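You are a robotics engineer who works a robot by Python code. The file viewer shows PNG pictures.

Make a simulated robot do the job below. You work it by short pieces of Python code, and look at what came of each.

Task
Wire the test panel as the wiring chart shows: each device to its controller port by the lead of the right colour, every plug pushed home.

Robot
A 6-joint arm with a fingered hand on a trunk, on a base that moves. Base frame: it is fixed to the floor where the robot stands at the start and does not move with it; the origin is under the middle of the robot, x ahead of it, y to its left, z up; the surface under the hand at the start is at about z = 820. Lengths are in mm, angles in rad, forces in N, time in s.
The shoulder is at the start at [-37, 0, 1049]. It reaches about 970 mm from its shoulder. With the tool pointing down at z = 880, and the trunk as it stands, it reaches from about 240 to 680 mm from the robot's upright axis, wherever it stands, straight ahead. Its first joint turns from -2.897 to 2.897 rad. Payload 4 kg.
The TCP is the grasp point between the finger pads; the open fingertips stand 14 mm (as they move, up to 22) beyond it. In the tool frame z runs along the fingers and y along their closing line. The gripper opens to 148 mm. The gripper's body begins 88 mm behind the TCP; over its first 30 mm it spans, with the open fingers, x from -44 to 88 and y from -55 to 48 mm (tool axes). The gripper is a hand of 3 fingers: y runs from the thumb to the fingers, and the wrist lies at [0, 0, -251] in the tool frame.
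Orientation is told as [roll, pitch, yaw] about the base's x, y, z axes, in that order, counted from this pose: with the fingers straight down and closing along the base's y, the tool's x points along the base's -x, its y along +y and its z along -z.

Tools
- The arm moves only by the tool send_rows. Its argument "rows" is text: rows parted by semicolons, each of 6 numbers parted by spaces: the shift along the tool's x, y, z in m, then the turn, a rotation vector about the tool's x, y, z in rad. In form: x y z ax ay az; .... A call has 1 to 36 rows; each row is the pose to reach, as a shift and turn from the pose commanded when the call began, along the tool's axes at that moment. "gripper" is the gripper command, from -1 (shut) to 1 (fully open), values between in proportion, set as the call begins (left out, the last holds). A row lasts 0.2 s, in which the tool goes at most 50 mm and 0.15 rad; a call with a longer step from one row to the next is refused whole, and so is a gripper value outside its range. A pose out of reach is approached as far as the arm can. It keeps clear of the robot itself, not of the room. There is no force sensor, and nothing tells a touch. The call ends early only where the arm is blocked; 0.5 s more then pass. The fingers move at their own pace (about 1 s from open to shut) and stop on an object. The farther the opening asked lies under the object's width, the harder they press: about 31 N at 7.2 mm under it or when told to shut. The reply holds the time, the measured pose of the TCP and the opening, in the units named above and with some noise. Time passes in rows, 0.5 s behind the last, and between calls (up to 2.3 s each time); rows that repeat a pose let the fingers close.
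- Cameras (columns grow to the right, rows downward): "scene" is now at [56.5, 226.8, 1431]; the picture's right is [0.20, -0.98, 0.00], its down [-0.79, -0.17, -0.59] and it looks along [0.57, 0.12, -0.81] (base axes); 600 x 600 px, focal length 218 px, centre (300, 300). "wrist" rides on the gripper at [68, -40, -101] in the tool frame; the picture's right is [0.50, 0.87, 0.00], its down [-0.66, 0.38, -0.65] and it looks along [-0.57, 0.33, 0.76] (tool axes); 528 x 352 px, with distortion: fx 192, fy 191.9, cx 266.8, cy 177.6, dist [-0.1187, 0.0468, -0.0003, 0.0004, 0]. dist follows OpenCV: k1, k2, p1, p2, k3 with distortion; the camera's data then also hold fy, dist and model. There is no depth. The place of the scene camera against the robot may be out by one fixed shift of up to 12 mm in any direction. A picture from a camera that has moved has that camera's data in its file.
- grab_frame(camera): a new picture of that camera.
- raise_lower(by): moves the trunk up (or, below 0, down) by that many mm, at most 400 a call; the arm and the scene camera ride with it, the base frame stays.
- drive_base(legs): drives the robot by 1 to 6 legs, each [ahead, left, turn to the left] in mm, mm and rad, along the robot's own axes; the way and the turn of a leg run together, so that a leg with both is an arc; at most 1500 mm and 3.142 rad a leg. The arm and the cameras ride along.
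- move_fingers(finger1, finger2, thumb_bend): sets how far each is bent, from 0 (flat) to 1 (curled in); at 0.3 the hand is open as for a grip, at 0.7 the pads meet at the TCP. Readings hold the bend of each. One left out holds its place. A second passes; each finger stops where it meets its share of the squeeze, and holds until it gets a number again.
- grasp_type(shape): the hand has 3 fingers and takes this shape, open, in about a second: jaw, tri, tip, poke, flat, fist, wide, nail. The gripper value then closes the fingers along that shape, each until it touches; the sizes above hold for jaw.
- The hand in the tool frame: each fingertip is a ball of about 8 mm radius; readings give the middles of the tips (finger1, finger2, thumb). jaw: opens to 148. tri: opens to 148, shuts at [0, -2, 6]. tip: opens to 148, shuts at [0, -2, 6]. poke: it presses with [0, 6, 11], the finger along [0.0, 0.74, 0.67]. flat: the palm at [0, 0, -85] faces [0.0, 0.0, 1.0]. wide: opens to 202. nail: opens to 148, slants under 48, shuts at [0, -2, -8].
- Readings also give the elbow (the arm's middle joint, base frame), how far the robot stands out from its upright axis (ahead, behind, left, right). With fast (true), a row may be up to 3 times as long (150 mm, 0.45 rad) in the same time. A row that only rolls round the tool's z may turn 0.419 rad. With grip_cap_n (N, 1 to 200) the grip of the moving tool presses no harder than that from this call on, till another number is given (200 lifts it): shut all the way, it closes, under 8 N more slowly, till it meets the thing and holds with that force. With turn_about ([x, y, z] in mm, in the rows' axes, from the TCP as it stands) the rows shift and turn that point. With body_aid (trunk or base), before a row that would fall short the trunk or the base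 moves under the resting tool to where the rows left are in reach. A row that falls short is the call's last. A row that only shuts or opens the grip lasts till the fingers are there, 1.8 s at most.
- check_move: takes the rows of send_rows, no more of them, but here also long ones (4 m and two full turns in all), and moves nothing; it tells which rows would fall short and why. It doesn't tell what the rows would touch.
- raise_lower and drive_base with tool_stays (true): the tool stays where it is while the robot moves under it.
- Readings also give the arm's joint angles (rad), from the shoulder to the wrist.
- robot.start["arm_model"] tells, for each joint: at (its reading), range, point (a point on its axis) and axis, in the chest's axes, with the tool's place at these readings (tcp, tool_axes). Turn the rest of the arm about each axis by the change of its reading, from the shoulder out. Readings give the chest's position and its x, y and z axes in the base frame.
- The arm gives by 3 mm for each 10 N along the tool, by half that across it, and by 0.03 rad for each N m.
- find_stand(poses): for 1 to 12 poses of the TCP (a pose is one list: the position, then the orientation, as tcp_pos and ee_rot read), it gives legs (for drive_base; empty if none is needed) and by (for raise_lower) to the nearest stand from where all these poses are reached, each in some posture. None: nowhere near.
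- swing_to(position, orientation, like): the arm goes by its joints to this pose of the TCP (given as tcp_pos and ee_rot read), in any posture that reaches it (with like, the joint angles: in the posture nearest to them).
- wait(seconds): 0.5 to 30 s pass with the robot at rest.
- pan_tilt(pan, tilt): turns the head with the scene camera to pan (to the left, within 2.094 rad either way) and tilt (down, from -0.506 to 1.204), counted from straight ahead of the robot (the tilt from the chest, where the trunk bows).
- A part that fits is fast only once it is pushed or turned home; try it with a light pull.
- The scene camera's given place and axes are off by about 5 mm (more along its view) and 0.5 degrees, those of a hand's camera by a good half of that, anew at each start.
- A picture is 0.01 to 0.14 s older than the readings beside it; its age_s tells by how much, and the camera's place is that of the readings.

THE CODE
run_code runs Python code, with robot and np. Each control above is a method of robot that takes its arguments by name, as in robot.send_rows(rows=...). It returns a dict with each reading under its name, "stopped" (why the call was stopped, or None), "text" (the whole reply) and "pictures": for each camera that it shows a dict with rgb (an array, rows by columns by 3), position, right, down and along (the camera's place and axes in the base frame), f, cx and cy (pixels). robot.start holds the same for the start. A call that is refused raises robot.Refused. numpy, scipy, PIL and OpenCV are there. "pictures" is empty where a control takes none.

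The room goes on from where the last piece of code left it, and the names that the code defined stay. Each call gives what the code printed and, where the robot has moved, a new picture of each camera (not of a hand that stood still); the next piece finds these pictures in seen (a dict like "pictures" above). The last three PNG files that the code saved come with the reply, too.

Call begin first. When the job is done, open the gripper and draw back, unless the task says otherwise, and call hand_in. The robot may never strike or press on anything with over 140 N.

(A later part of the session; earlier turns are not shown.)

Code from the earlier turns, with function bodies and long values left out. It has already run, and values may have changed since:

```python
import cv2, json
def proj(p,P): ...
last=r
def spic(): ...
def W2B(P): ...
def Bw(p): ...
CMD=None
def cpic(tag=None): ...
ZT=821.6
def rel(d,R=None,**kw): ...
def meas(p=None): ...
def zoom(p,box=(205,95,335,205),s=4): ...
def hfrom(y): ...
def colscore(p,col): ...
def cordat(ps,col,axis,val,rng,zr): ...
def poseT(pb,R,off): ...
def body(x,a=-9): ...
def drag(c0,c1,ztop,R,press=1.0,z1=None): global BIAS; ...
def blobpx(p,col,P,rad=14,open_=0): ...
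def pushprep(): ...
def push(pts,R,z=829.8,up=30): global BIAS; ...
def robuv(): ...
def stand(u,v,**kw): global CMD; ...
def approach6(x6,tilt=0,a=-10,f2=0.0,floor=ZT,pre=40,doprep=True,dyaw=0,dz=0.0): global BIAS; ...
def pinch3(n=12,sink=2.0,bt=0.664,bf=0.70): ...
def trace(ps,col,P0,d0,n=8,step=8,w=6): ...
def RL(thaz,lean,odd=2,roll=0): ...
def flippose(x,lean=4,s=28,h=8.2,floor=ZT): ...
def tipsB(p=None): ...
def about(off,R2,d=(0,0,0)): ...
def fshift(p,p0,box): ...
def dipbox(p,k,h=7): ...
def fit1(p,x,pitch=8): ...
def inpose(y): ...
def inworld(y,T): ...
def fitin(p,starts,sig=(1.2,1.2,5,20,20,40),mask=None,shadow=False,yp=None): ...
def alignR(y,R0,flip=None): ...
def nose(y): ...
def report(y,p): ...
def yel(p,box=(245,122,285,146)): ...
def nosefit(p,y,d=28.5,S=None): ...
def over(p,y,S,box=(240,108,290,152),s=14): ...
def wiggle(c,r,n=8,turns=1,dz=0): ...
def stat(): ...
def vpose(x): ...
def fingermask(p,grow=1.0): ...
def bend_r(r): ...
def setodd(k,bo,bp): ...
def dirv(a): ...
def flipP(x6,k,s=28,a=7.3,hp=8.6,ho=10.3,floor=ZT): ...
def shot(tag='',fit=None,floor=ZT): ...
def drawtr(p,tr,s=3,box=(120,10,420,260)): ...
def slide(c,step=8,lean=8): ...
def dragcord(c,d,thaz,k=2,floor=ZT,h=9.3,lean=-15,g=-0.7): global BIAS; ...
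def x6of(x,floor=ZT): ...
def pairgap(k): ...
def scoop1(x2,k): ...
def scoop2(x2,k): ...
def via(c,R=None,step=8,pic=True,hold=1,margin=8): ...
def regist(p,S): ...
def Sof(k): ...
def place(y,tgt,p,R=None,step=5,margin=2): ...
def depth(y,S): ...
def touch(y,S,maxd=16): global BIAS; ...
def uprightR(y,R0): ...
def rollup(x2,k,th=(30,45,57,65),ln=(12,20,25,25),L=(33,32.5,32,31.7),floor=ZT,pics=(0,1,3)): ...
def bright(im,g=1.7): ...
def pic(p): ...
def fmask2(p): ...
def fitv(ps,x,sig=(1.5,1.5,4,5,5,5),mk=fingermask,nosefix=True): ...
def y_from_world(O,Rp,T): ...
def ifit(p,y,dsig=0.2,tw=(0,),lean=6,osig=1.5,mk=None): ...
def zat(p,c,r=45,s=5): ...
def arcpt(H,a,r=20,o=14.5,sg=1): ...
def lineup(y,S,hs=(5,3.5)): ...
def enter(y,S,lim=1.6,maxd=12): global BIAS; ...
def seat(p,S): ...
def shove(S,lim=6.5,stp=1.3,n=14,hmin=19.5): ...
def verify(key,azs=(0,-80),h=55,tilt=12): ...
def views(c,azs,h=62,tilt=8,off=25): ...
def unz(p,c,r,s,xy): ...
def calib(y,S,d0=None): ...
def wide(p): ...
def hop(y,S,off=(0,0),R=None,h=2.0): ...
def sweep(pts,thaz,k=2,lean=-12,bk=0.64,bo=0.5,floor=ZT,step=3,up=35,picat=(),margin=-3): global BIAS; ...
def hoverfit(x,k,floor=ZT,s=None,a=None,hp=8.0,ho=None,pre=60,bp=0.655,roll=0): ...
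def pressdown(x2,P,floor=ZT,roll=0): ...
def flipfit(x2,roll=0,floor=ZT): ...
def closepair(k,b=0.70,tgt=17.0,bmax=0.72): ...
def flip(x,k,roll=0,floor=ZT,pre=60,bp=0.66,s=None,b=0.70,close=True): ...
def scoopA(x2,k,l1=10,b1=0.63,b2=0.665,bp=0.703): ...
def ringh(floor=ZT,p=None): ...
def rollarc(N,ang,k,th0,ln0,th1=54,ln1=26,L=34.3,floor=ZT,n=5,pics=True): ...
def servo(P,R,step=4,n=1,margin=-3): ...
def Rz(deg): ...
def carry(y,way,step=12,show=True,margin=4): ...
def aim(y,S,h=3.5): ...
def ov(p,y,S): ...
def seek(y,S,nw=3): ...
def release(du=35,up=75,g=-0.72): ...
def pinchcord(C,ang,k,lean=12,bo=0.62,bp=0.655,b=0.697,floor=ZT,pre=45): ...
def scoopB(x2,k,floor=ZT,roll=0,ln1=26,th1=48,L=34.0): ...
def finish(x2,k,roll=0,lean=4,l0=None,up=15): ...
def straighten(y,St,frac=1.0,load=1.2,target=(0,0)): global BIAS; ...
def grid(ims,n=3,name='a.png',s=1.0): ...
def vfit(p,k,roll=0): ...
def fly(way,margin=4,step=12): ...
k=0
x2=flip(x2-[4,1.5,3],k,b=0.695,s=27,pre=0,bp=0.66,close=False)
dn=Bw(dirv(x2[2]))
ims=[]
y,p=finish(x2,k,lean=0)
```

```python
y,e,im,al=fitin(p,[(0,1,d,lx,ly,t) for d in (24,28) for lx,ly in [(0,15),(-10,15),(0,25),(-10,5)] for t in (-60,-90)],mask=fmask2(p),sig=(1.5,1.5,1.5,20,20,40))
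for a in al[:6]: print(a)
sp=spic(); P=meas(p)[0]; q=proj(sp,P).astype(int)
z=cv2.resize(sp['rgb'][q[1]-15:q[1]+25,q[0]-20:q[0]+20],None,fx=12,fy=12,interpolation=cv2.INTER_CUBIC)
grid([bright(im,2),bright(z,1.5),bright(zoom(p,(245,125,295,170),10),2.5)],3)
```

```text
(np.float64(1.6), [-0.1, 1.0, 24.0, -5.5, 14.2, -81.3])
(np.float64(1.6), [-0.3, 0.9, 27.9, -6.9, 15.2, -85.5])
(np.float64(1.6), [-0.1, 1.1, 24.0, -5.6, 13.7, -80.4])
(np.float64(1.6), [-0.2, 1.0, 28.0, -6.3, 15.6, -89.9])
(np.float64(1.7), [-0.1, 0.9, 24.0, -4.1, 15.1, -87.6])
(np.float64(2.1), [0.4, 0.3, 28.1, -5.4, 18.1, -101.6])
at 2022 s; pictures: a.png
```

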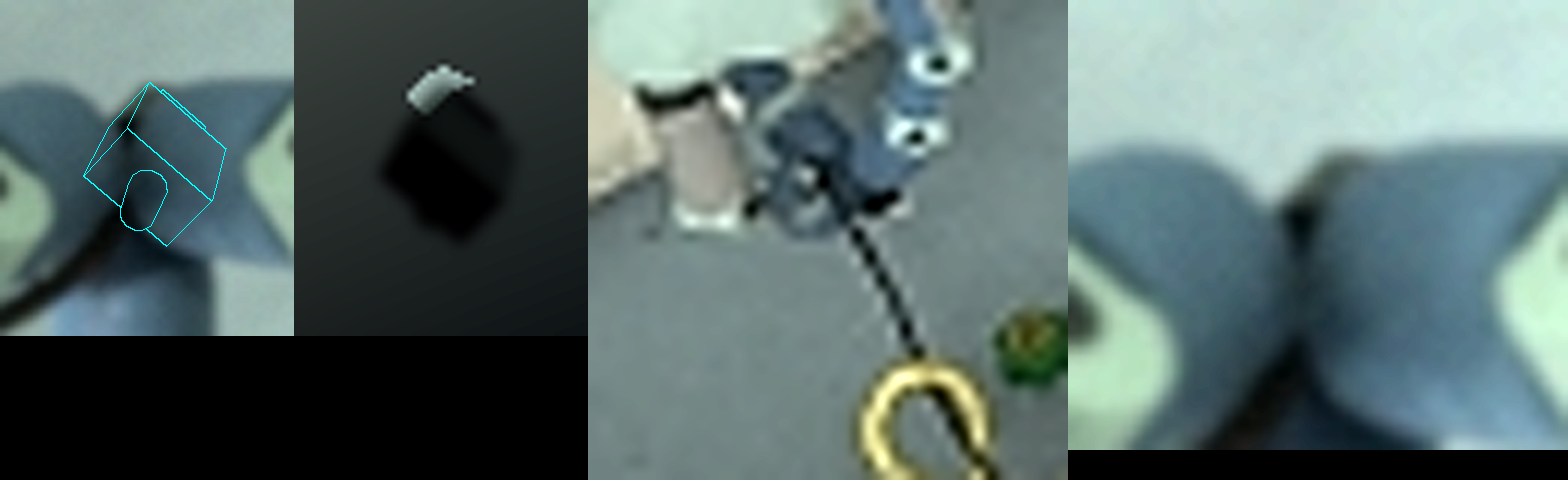

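```python
ims=[]
y=np.array([0,1,26,-6,15,-80.]); St=np.array([790,0,ZT])
p=place(y,St+[0,0,8],p,uprightR(y,CMD[1])); pic(p)
y=touch(y,St,maxd=20); p=cpic(); pic(p)
y,p=straighten(y,St,target=(10,-8))
grid([bright(i,1.3) for i in ims],4)
```

```text
touch [(np.float64(5.8), np.float64(-1.0)), (np.float64(4.7), np.float64(-0.5)), (np.float64(3.6), np.float64(0.0)), (np.float64(1.2), np.float64(-0.8)), (np.float64(-0.3), np.float64(-0.7)), (np.float64(-0.2), np.float64(1.0)), (np.float64(-0.5), np.float64(2.3))] d 25.8
fit [ -3.3   0.9  25.8  13.8  -5.1 -97.5] 8.8 [790.4  -1.9 823.3] lean u,v [5. 0.] yaw -44.3
fit [ -1.3   1.   25.8   9.3   4.9 -97.6] 4.7 [792.4  -6.2 831.5] lean u,v [  7.6 -10.5] yaw -43.3
at 2035 s; pictures: scene, wrist, a.png
```

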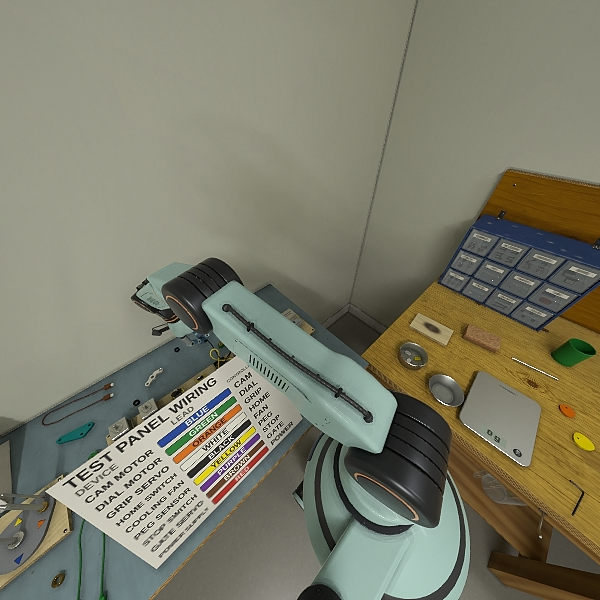

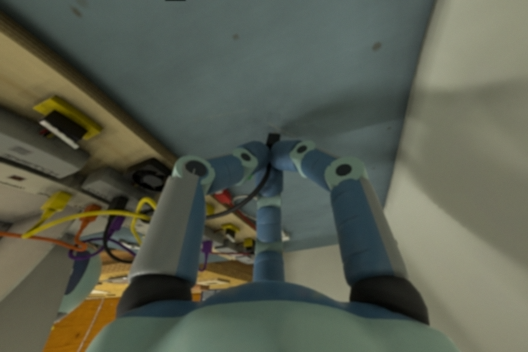

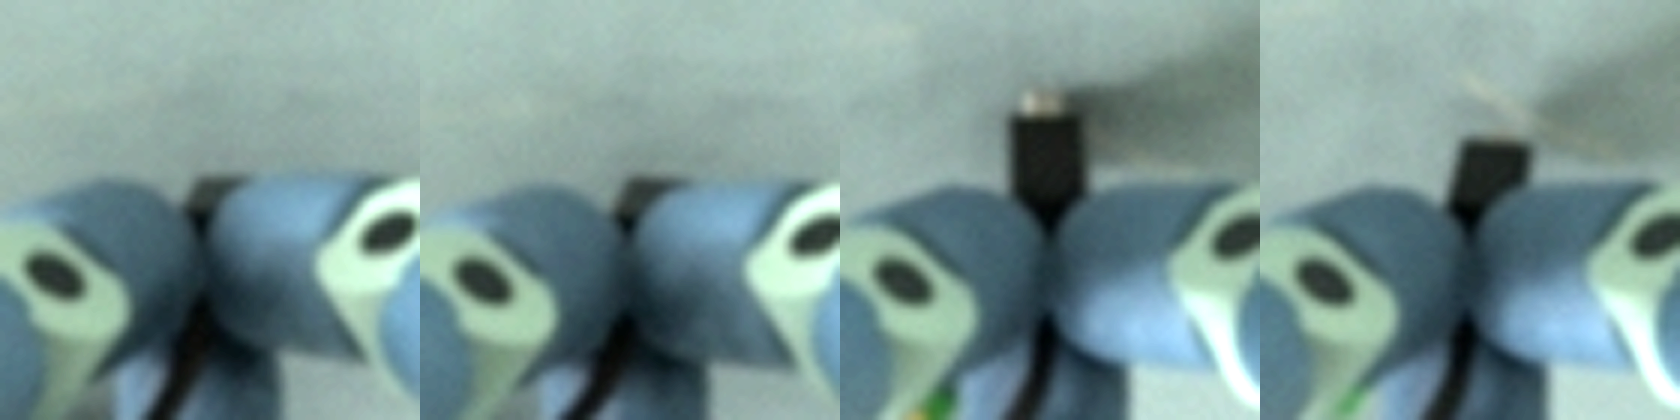

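```python
def refit(p,y,tws=range(-75,105,30),leans=((0,0),),dsig=0.3):
    y=np.array(y,float)
    y2,e,im,al=fitin(p,[(0,0,y[2],y[3]+a,y[4]+b,y[5]+t) for t in tws for a,b in leans],mask=fmask2(p),sig=(1.5,1.5,dsig,12,12,40))
    for a in al[:4]: print(a)
    print(report(y2,p)); ims.append(cv2.resize(im[:,:im.shape[1]//2],(420,420))); return y2
ims=[]
y=refit(p,[0,0,25.8,6,5,-30],tws=(-45,-20,0,20,45))
grid([bright(i,1.5) for i in ims],4)
```

```text
(np.float64(2.3), [0.3, 0.4, 25.8, 5.1, 6.3, -29.0])
(np.float64(2.4), [0.2, 0.4, 25.8, 5.7, 6.5, -30.3])
(np.float64(2.4), [0.1, 0.4, 25.8, 6.0, 6.5, -30.4])
(np.float64(4.3), [0.7, 0.3, 25.8, 5.4, 7.0, -98.9])
(array([791.9,  -6.8, 831.5]), 'lean u,v', array([  5.2, -14.1]), 'yaw', np.float64(66.6))
at 2035 s; pictures: a.png
```

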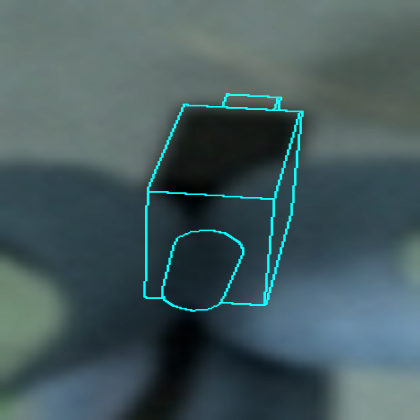

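```python
ims=[]; S=Sof('cFAN')
p=fly([((770,-10,920),-90),((710,-35,950),-50),((650,-60,950),-15),((600,-70,925),0)])
y=refit(p,y,tws=(-25,0,25))
grid(ims,2)
```

```text
(np.float64(9.1), [0.9, -5.7, 25.8, -6.8, 19.5, -57.9])
(np.float64(12.1), [0.1, -1.6, 25.8, -8.2, 4.6, 45.5])
(np.float64(13.9), [-0.7, -0.8, 25.7, -2.1, 11.2, -29.7])
(array([603.1, -67.2, 889.8]), 'lean u,v', array([15.5, 13.3]), 'yaw', np.float64(27.2))
at 2042 s; pictures: scene, wrist, a.png
```

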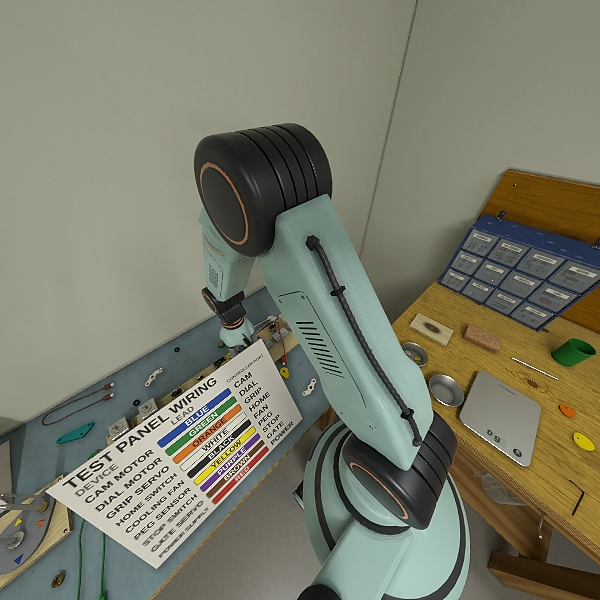

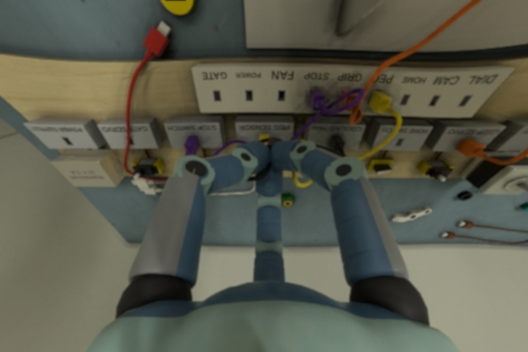

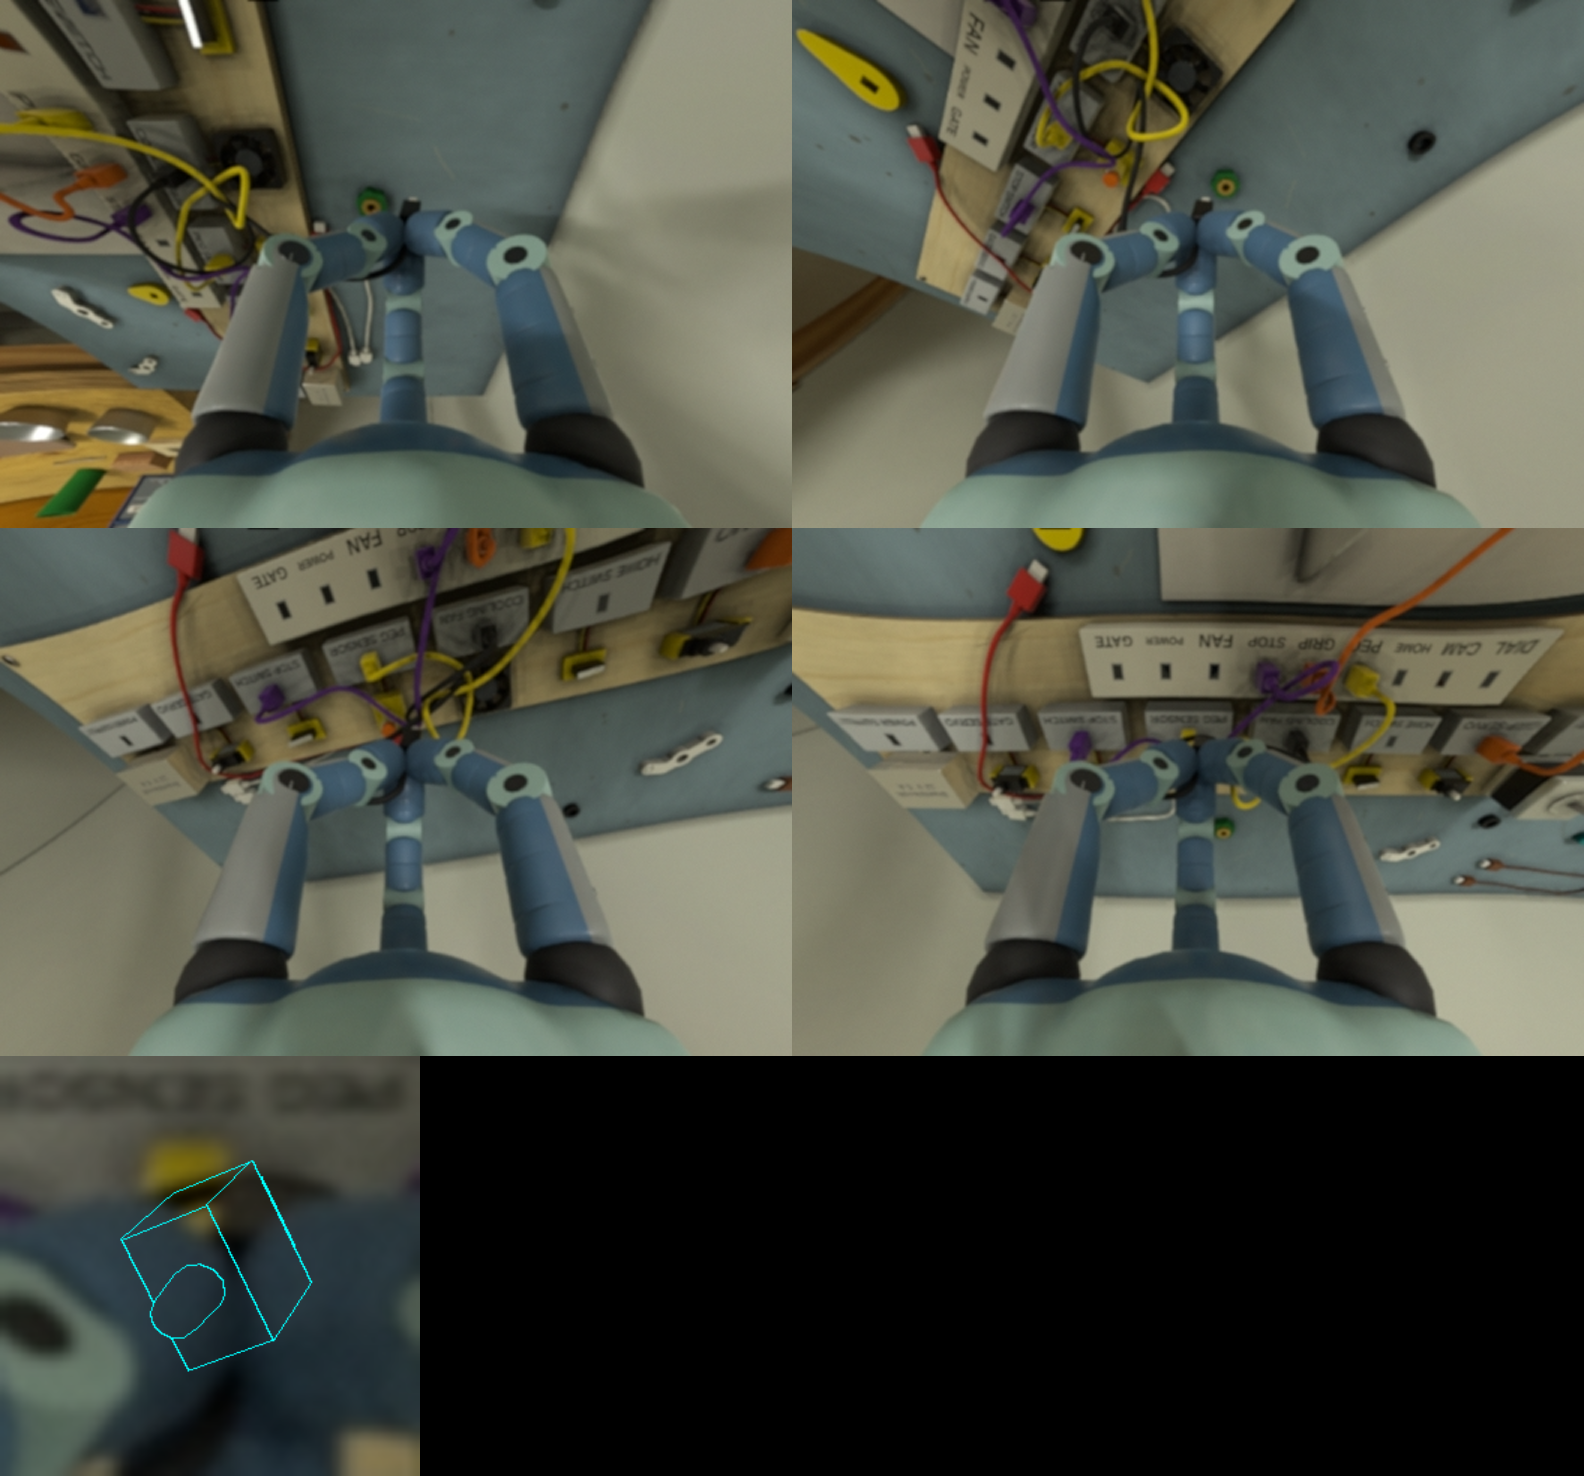

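```python
ims=[]
p=fly([((605,-80,940),-60),((605,-85,940),-120),((590,-85,925),-180)])
y=refit(p,[0,0,25.8,5,6,-30],tws=(-30,0,30),leans=((0,0),(-10,0)))
grid(ims,2)
```

```text
(np.float64(9.2), [2.1, 0.1, 25.8, 8.0, -2.2, -75.7])
(np.float64(9.8), [-1.3, -3.1, 25.8, 8.1, 0.1, 14.7])
(np.float64(10.1), [0.4, 0.6, 25.8, 9.6, 2.5, -82.9])
(np.float64(12.0), [-0.7, -1.3, 25.7, 7.7, 9.6, -12.3])
(array([595. , -90. , 889.2]), 'lean u,v', array([ 8.1, -1.9]), 'yaw', np.float64(46.1))
at 2050 s; pictures: scene, wrist, a.png
```

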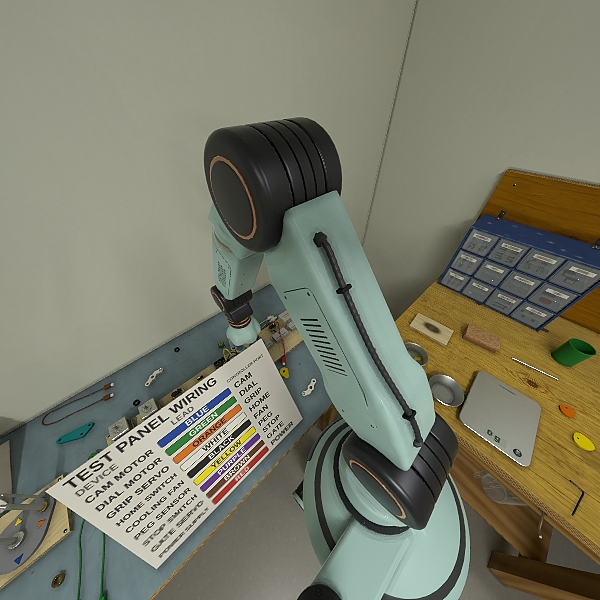

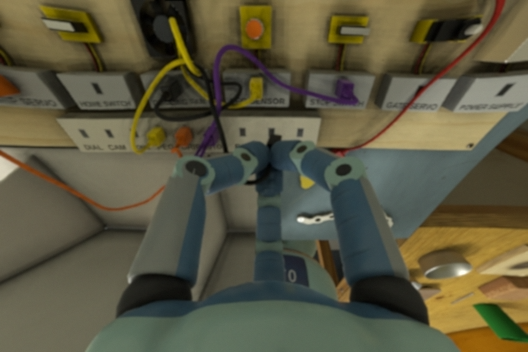

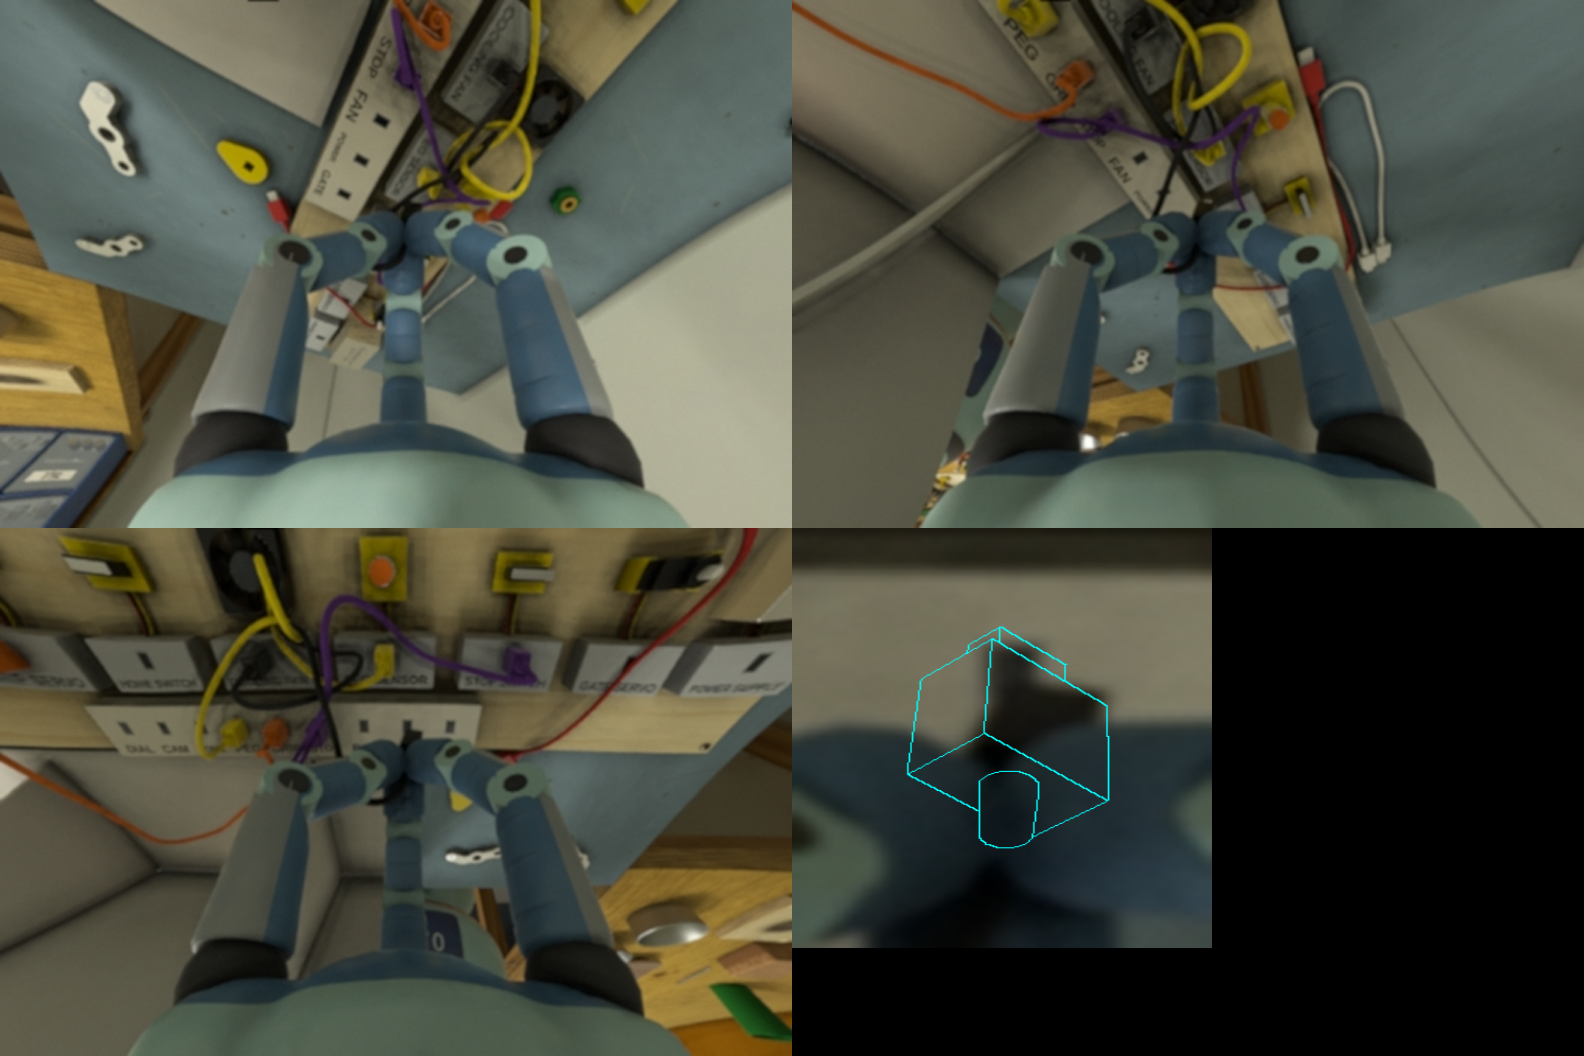

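```python
import inspect
y=np.array([0.3,0.4,25.8,4,7,-30.])
ims=[]
p=cpic(); wide(p); pic(p)
print(W2B(meas(p)[0]), last.get('bend'))
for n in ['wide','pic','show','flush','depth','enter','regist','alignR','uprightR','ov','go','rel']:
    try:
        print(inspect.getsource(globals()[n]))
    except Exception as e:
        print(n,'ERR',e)
```

```text
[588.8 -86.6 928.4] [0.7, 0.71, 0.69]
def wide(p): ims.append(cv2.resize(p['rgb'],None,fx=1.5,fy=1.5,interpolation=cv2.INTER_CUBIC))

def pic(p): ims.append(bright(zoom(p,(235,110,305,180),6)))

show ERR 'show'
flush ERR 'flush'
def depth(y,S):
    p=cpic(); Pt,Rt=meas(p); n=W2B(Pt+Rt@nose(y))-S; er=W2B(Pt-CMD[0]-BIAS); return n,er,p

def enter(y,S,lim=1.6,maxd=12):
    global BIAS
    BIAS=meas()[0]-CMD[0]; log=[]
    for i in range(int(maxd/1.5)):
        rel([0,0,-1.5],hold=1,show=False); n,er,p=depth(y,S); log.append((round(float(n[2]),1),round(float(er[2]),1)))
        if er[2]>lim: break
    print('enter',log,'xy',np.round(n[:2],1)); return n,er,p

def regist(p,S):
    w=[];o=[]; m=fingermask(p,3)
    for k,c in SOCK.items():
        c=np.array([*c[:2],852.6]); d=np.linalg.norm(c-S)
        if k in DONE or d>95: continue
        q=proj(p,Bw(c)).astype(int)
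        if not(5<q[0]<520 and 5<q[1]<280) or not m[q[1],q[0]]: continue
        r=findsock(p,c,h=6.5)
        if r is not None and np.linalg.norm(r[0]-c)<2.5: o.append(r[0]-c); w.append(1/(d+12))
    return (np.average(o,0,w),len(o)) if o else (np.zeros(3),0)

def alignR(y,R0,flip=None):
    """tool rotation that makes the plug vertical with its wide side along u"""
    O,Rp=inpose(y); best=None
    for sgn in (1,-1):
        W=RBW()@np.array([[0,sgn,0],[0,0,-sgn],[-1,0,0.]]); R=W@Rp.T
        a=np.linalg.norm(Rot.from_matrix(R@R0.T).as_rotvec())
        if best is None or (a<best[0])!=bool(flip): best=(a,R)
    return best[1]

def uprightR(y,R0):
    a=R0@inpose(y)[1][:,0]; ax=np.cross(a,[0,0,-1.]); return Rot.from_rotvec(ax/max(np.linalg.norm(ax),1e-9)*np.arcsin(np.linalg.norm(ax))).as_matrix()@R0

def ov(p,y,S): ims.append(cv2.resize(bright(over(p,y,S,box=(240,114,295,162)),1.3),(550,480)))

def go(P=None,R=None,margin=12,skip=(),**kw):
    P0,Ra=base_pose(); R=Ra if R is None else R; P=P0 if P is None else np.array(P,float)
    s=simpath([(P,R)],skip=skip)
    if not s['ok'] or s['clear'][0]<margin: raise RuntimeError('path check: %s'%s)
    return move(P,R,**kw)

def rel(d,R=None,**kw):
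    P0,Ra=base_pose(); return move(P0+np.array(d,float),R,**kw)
at 2050 s; pictures: none, as the robot has not moved
```

```python
grid(ims,2)
```

```text
at 2050 s; pictures: a.png
```

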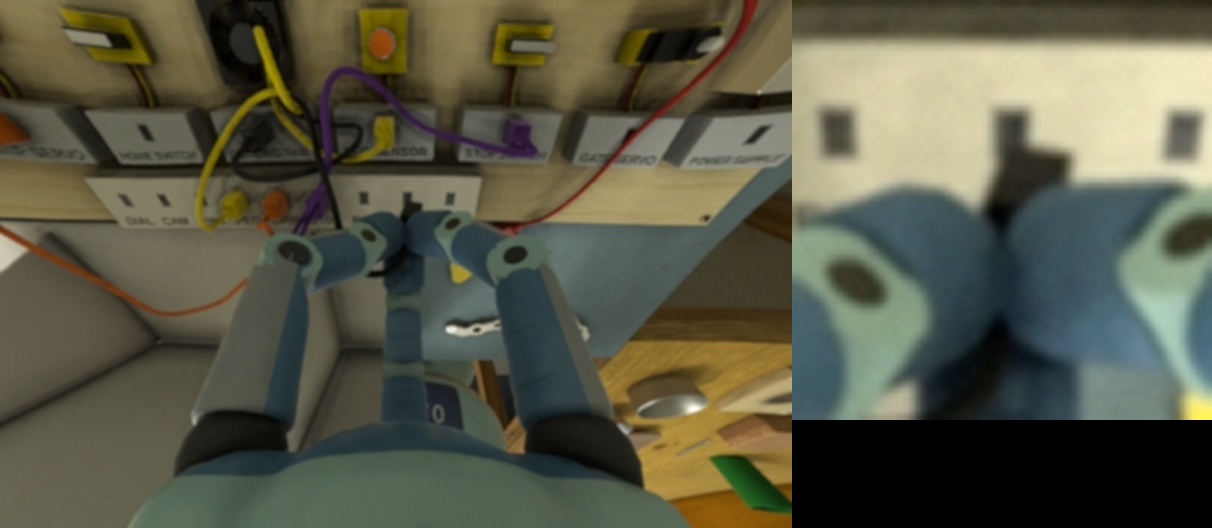

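```python
ims=[]
St=np.array([576.,-75,852.6])
p=cpic()
p=place(y,St+[0,0,22],p,CMD[1]); pic(p); wide(p)
y=refit(p,y,tws=(-60,-45,-30,-15,0),leans=((0,0),(6,0),(0,6)))
grid(ims,3)
```

```text
(np.float64(3.6), [0.4, -0.0, 25.8, 3.8, 10.9, -27.2])
(np.float64(3.6), [0.5, 0.1, 25.8, 3.4, 10.7, -27.1])
(np.float64(4.2), [0.6, 0.1, 25.8, 3.2, 10.6, -27.3])
(np.float64(4.2), [0.7, 0.1, 25.8, 3.0, 10.6, -27.1])
(array([574.3, -76.5, 875.3]), 'lean u,v', array([ -1.9, -11.1]), 'yaw', np.float64(-2.6))
at 2052 s; pictures: scene, wrist, a.png
```

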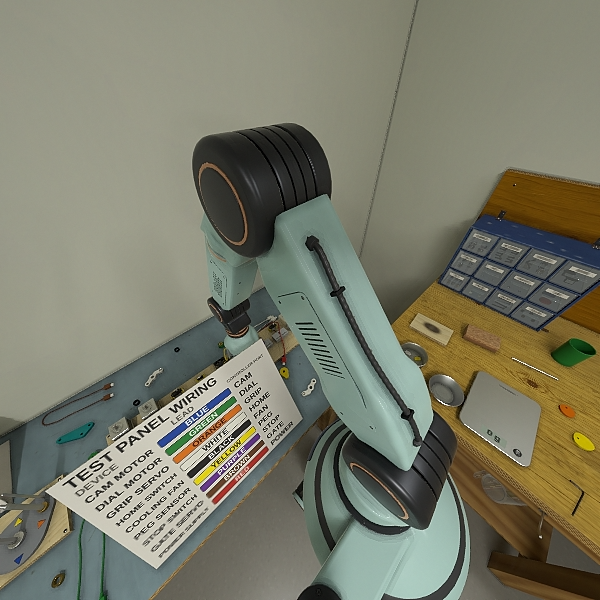

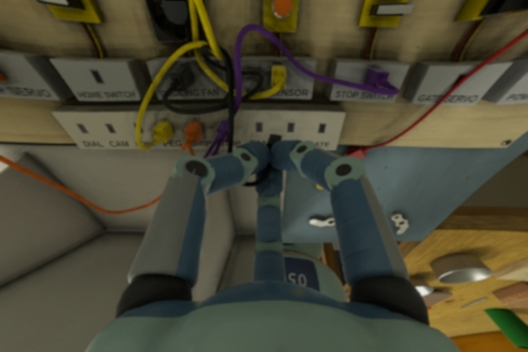

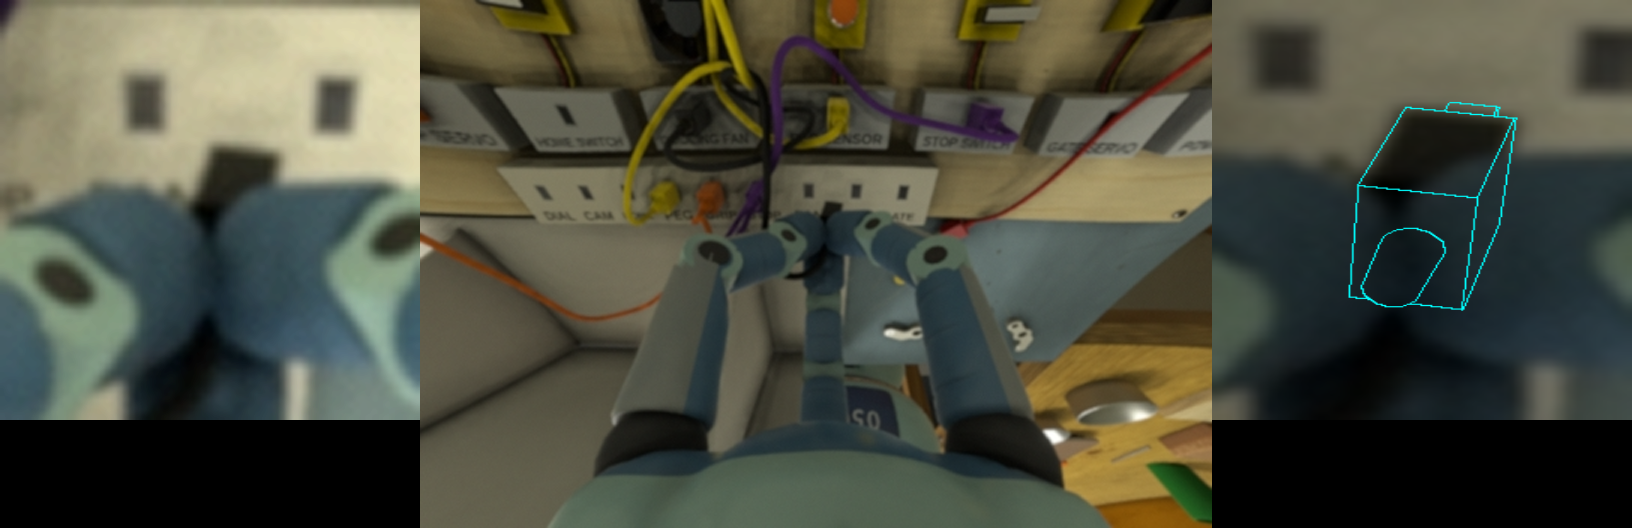

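```python
ims=[]
St=np.array([575.,-75,852.6])
p=place(y,St+[0,0,12],p,alignR(y,CMD[1])); pic(p); y,im=ifit(p,y); 
p=place(y,St+[0,0,6],p,alignR(y,CMD[1])); pic(p); y,im=ifit(p,y)
y=touch(y,St); p=cpic(); y,im=ifit(p,y); pic(p); ims.append(cv2.resize(im[:,:im.shape[1]//2],(420,420))); wide(p)
print(np.round(W2B(CMD[1][:,2]),2))
grid(ims,4)
```

```text
fit [  0.8   0.2  25.8   2.6  10.6 -27.3] 2.9 [575.5 -74.3 865.5] lean u,v [-0.9  1.1] yaw 0.2
fit [  1.1  -0.3  25.8   1.9  11.3 -26.5] 3.1 [575.3 -74.3 858.7] lean u,v [-0.9 -0.1] yaw -0.5
touch [(np.float64(4.1), np.float64(-0.4)), (np.float64(2.6), np.float64(-0.3)), (np.float64(1.2), np.float64(-0.1)), (np.float64(0.2), np.float64(0.5)), (np.float64(-0.1), np.float64(1.8)), (np.float64(-1.0), np.float64(2.5))] d 25.1
fit [  1.4  -0.4  25.1   2.6  11.9 -26.7] 2.8 [574.9 -74.7 857.1] lean u,v [-0.6 -1. ] yaw -0.3
[ 0.   0.2 -1. ]
at 2059 s; pictures: scene, wrist, a.png
```

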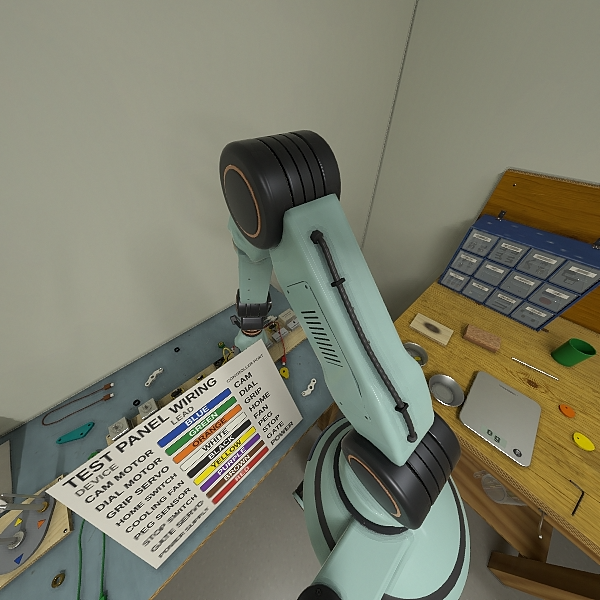

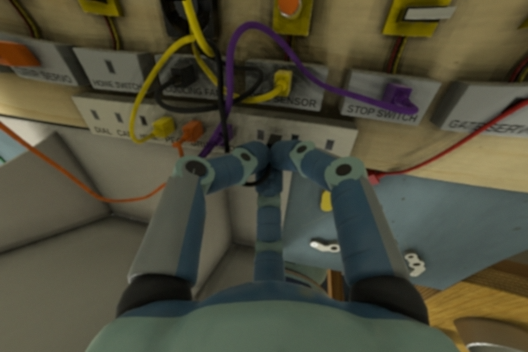

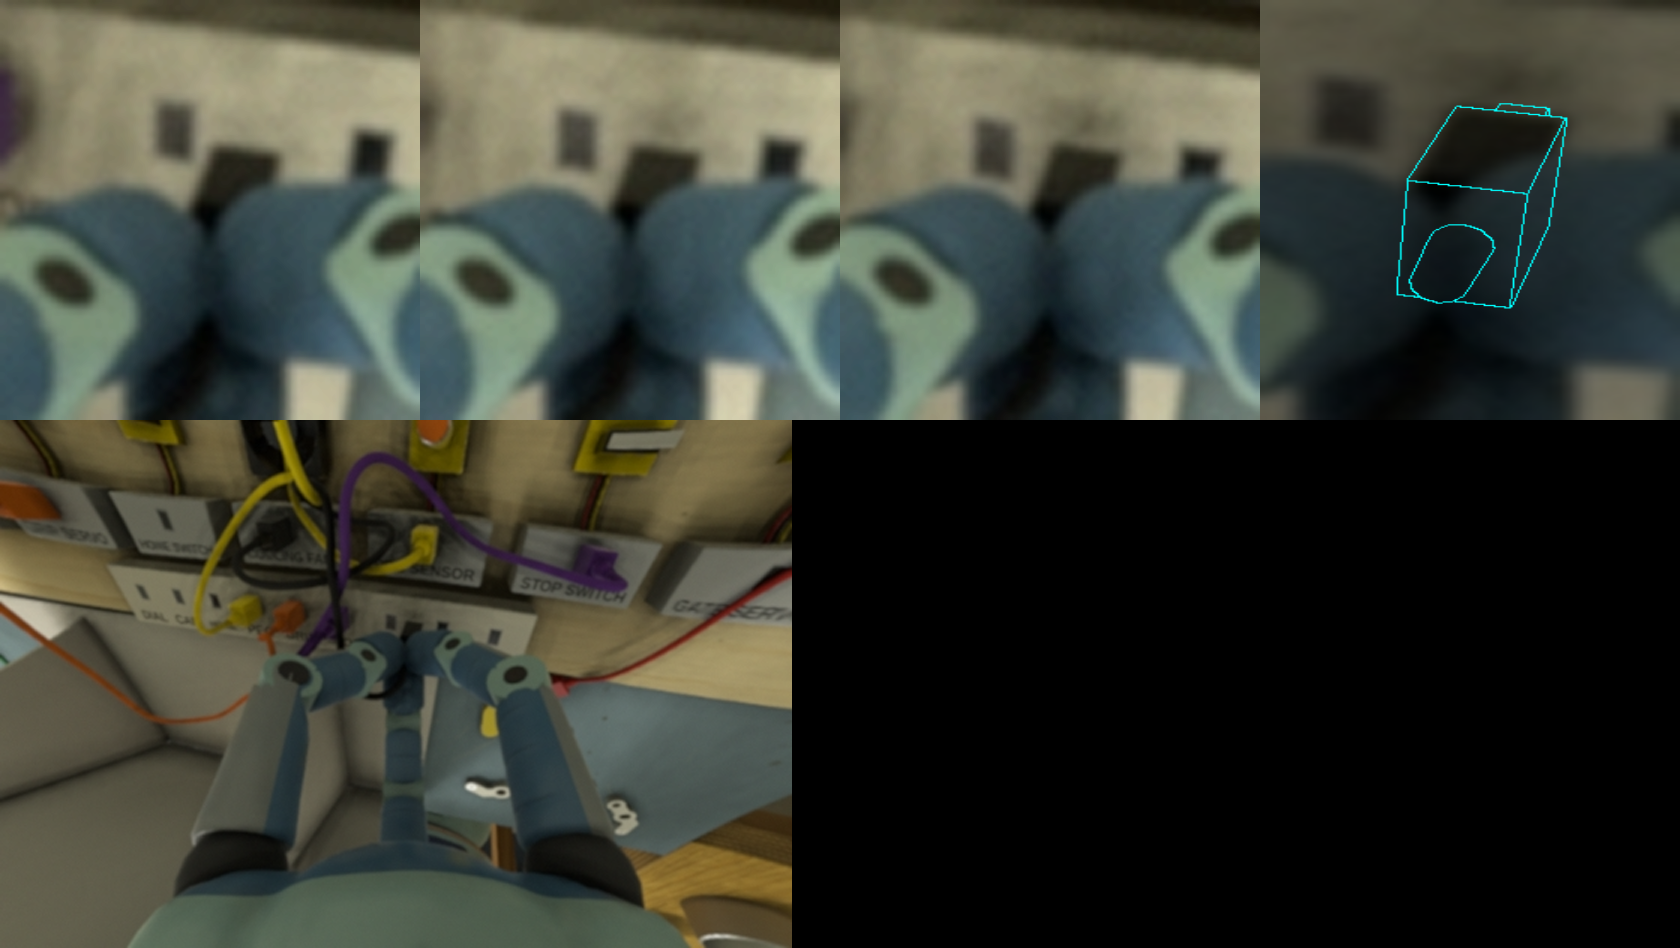

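```python
ims=[]
y=np.array([0.9,-0.1,25.1,2.8,11.2,-27.])
S=Sof('cFAN')
p=place(y,S+[0,0,6],p); o,p=aim(y,S); ov(p,y,S+o)
n,er,p=seek(y,S+o); ov(p,y,S+o); pic(p); print(np.round(n,1),np.round(er,1))
grid(ims,3)
```

```text
aim resid [0.1 0.3 0. ] o [-0.4  0.8  0. ] 1
enter [(3.2, 0.6), (1.0, -0.2), (0.3, 0.7), (-0.3, 1.6), (-0.8, 2.5)] xy [ 0.9 -0.6]
wig [ 1.1 -1.3 -0.7] [ 1.  -0.9  2.7]
wig [ 0.7 -1.6 -1.1] [ 0.5 -1.1  2.3]
wig [ 1.2 -1.4 -1.3] [ 1.  -0.9  2.1]
[ 1.2 -1.4 -1.3] [ 1.  -0.9  2.1]
at 2070 s; pictures: scene, wrist, a.png
```

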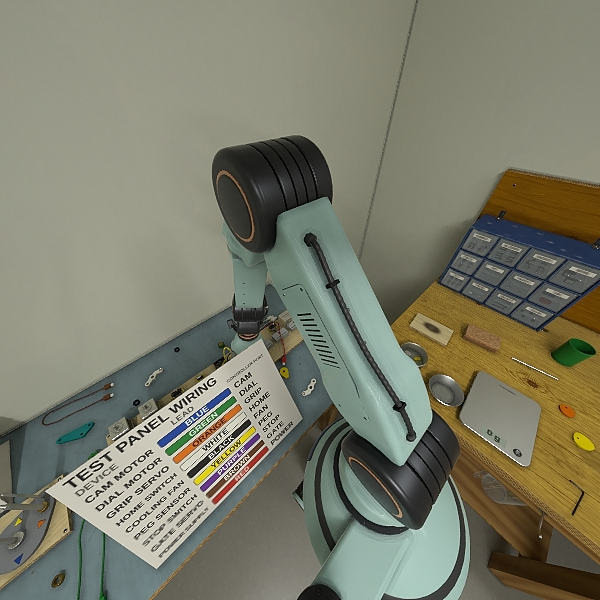

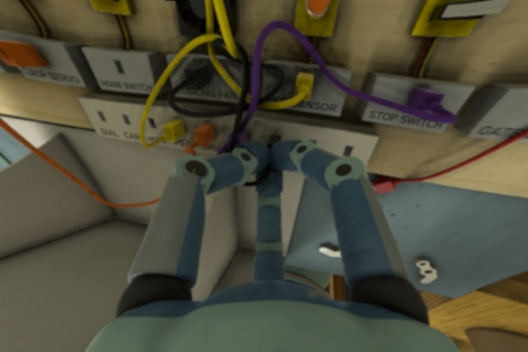

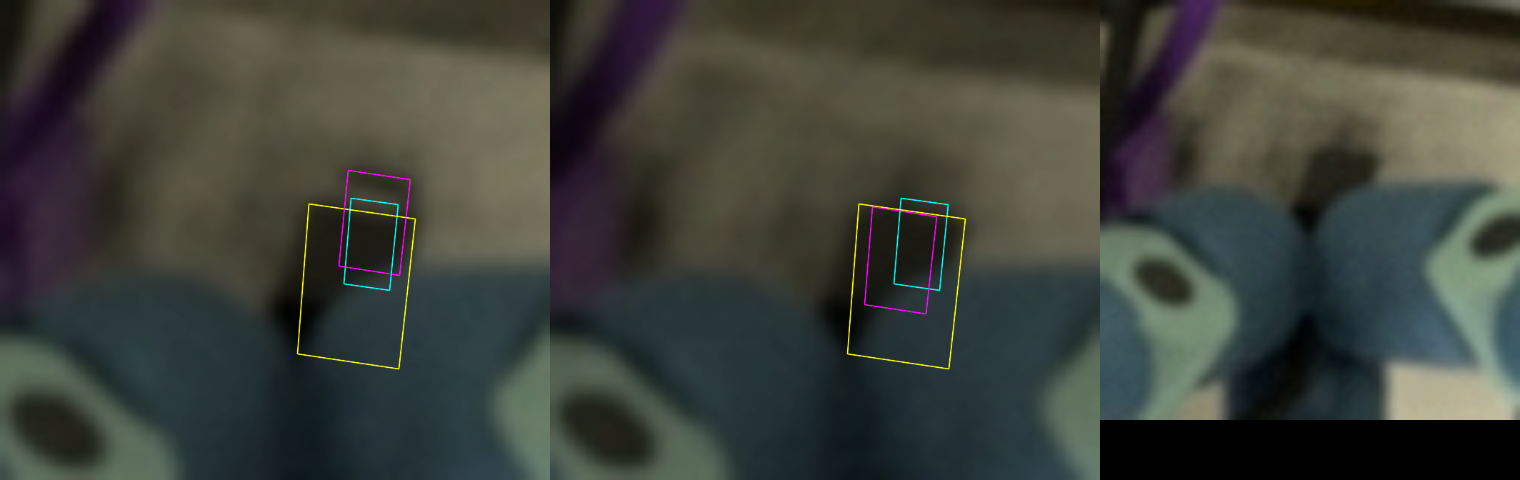

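```python
ims=[]
n,er,p=hop(y,S+o,off=(-0.7,0.7)); ov(p,y,S+o); pic(p); print(np.round(n,1),np.round(er,1))
grid(ims,3)
```

```text
hop to [-0.7  0.4  1. ]
enter [(1.0, 1.5), (-0.9, 1.1), (-1.3, 2.2)] xy [0.6 0.1]
[ 0.6  0.1 -1.3] [1.  0.1 2.2]
at 2073 s; pictures: scene, wrist, a.png
```

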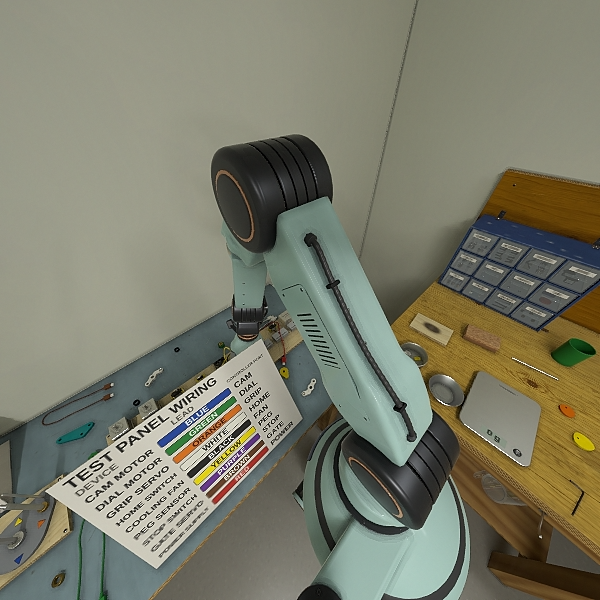

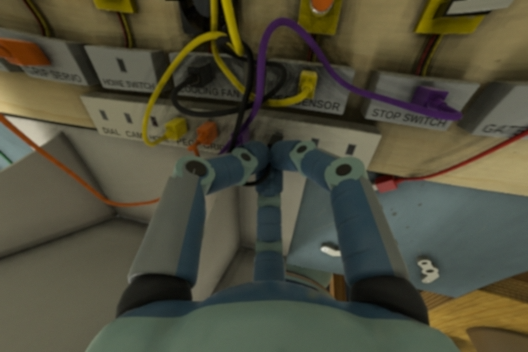

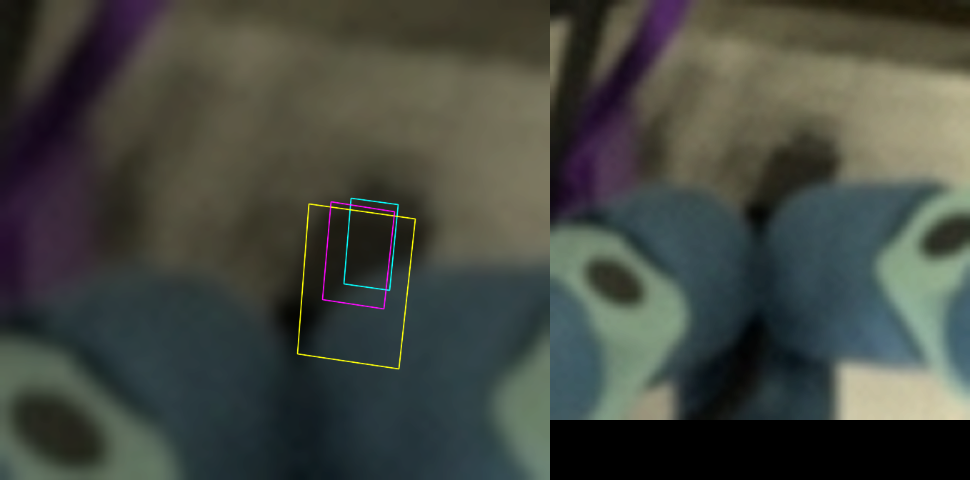

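```python
ims=[]
rel([0,0,10],step=3,hold=2,show=False); p=cpic(); pic(p)
p=place(y,St+[0,0,9],p,CMD[1]); pic(p)
y2=refit(p,y,tws=(-15,0,15),leans=((0,0),(0,8),(8,0),(-8,8)))
grid(ims,3)
```

```text
(np.float64(2.4), [0.7, -0.3, 25.1, 4.8, 12.0, -25.5])
(np.float64(2.4), [0.7, -0.3, 25.1, 4.9, 12.1, -26.2])
(np.float64(2.4), [0.8, -0.3, 25.1, 4.5, 12.0, -26.0])
(np.float64(2.4), [0.5, -0.2, 25.1, 5.5, 11.9, -26.3])
(array([573.8, -75.2, 862.8]), 'lean u,v', array([ 1.3, -1.6]), 'yaw', np.float64(-1.5))
at 2076 s; pictures: scene, wrist, a.png
```

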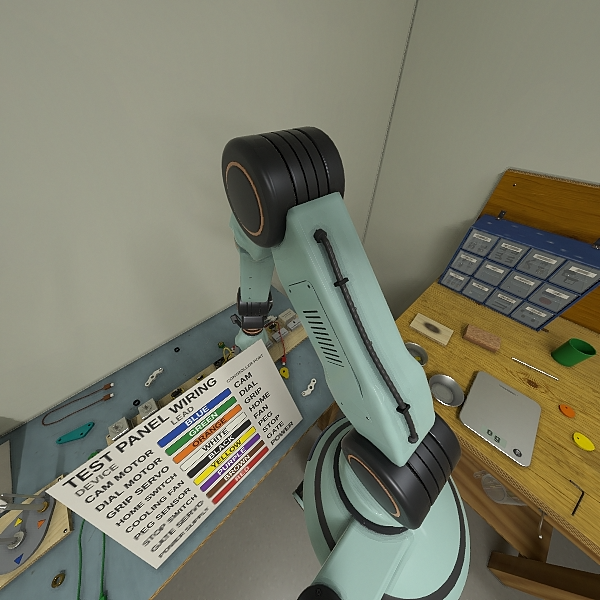

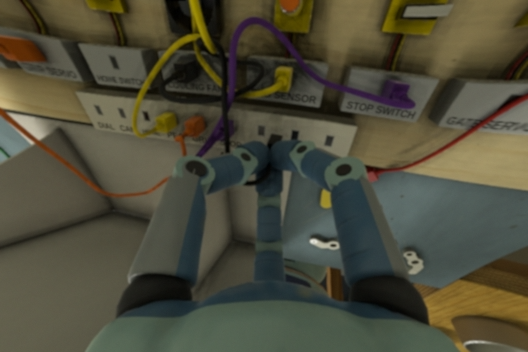

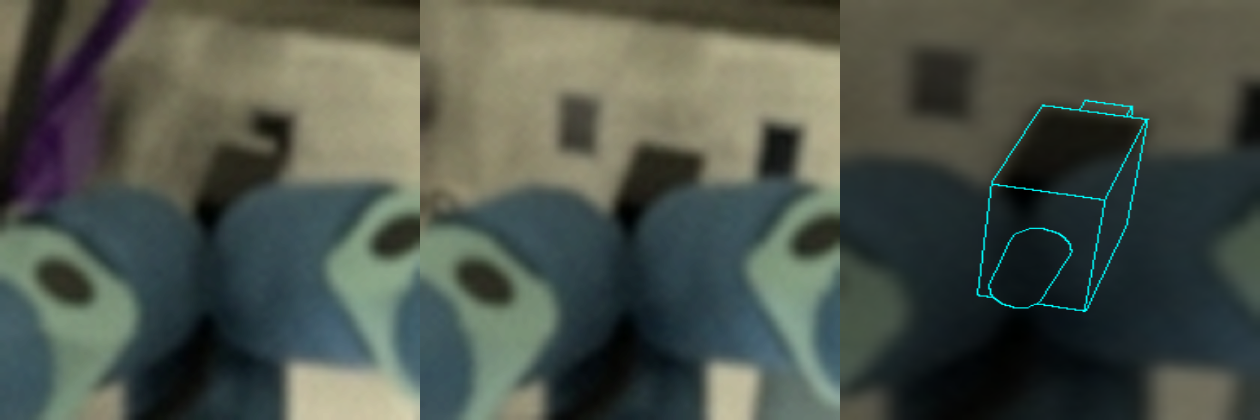

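```python
ims=[]
y=y2.copy(); y[2]=24.6
p=place(y,S+[0,0,9],p); o,p=aim(y,S,h=6); ov(p,y,S+o); ims.append(bright(zoom(p,(255,118,295,153),14),1.6))
o,p=aim(y,S,h=3); ov(p,y,S+o); ims.append(bright(zoom(p,(255,118,295,153),14),1.6))
grid(ims,2)
```

```text
aim resid [ 0.6 -0.7  0. ] o [-0.7 -0.4  0. ] 1
aim resid [-1.3  1.5  0. ] o [ 0.8 -0.   0. ] 1
at 2084 s; pictures: scene, wrist, a.png
```

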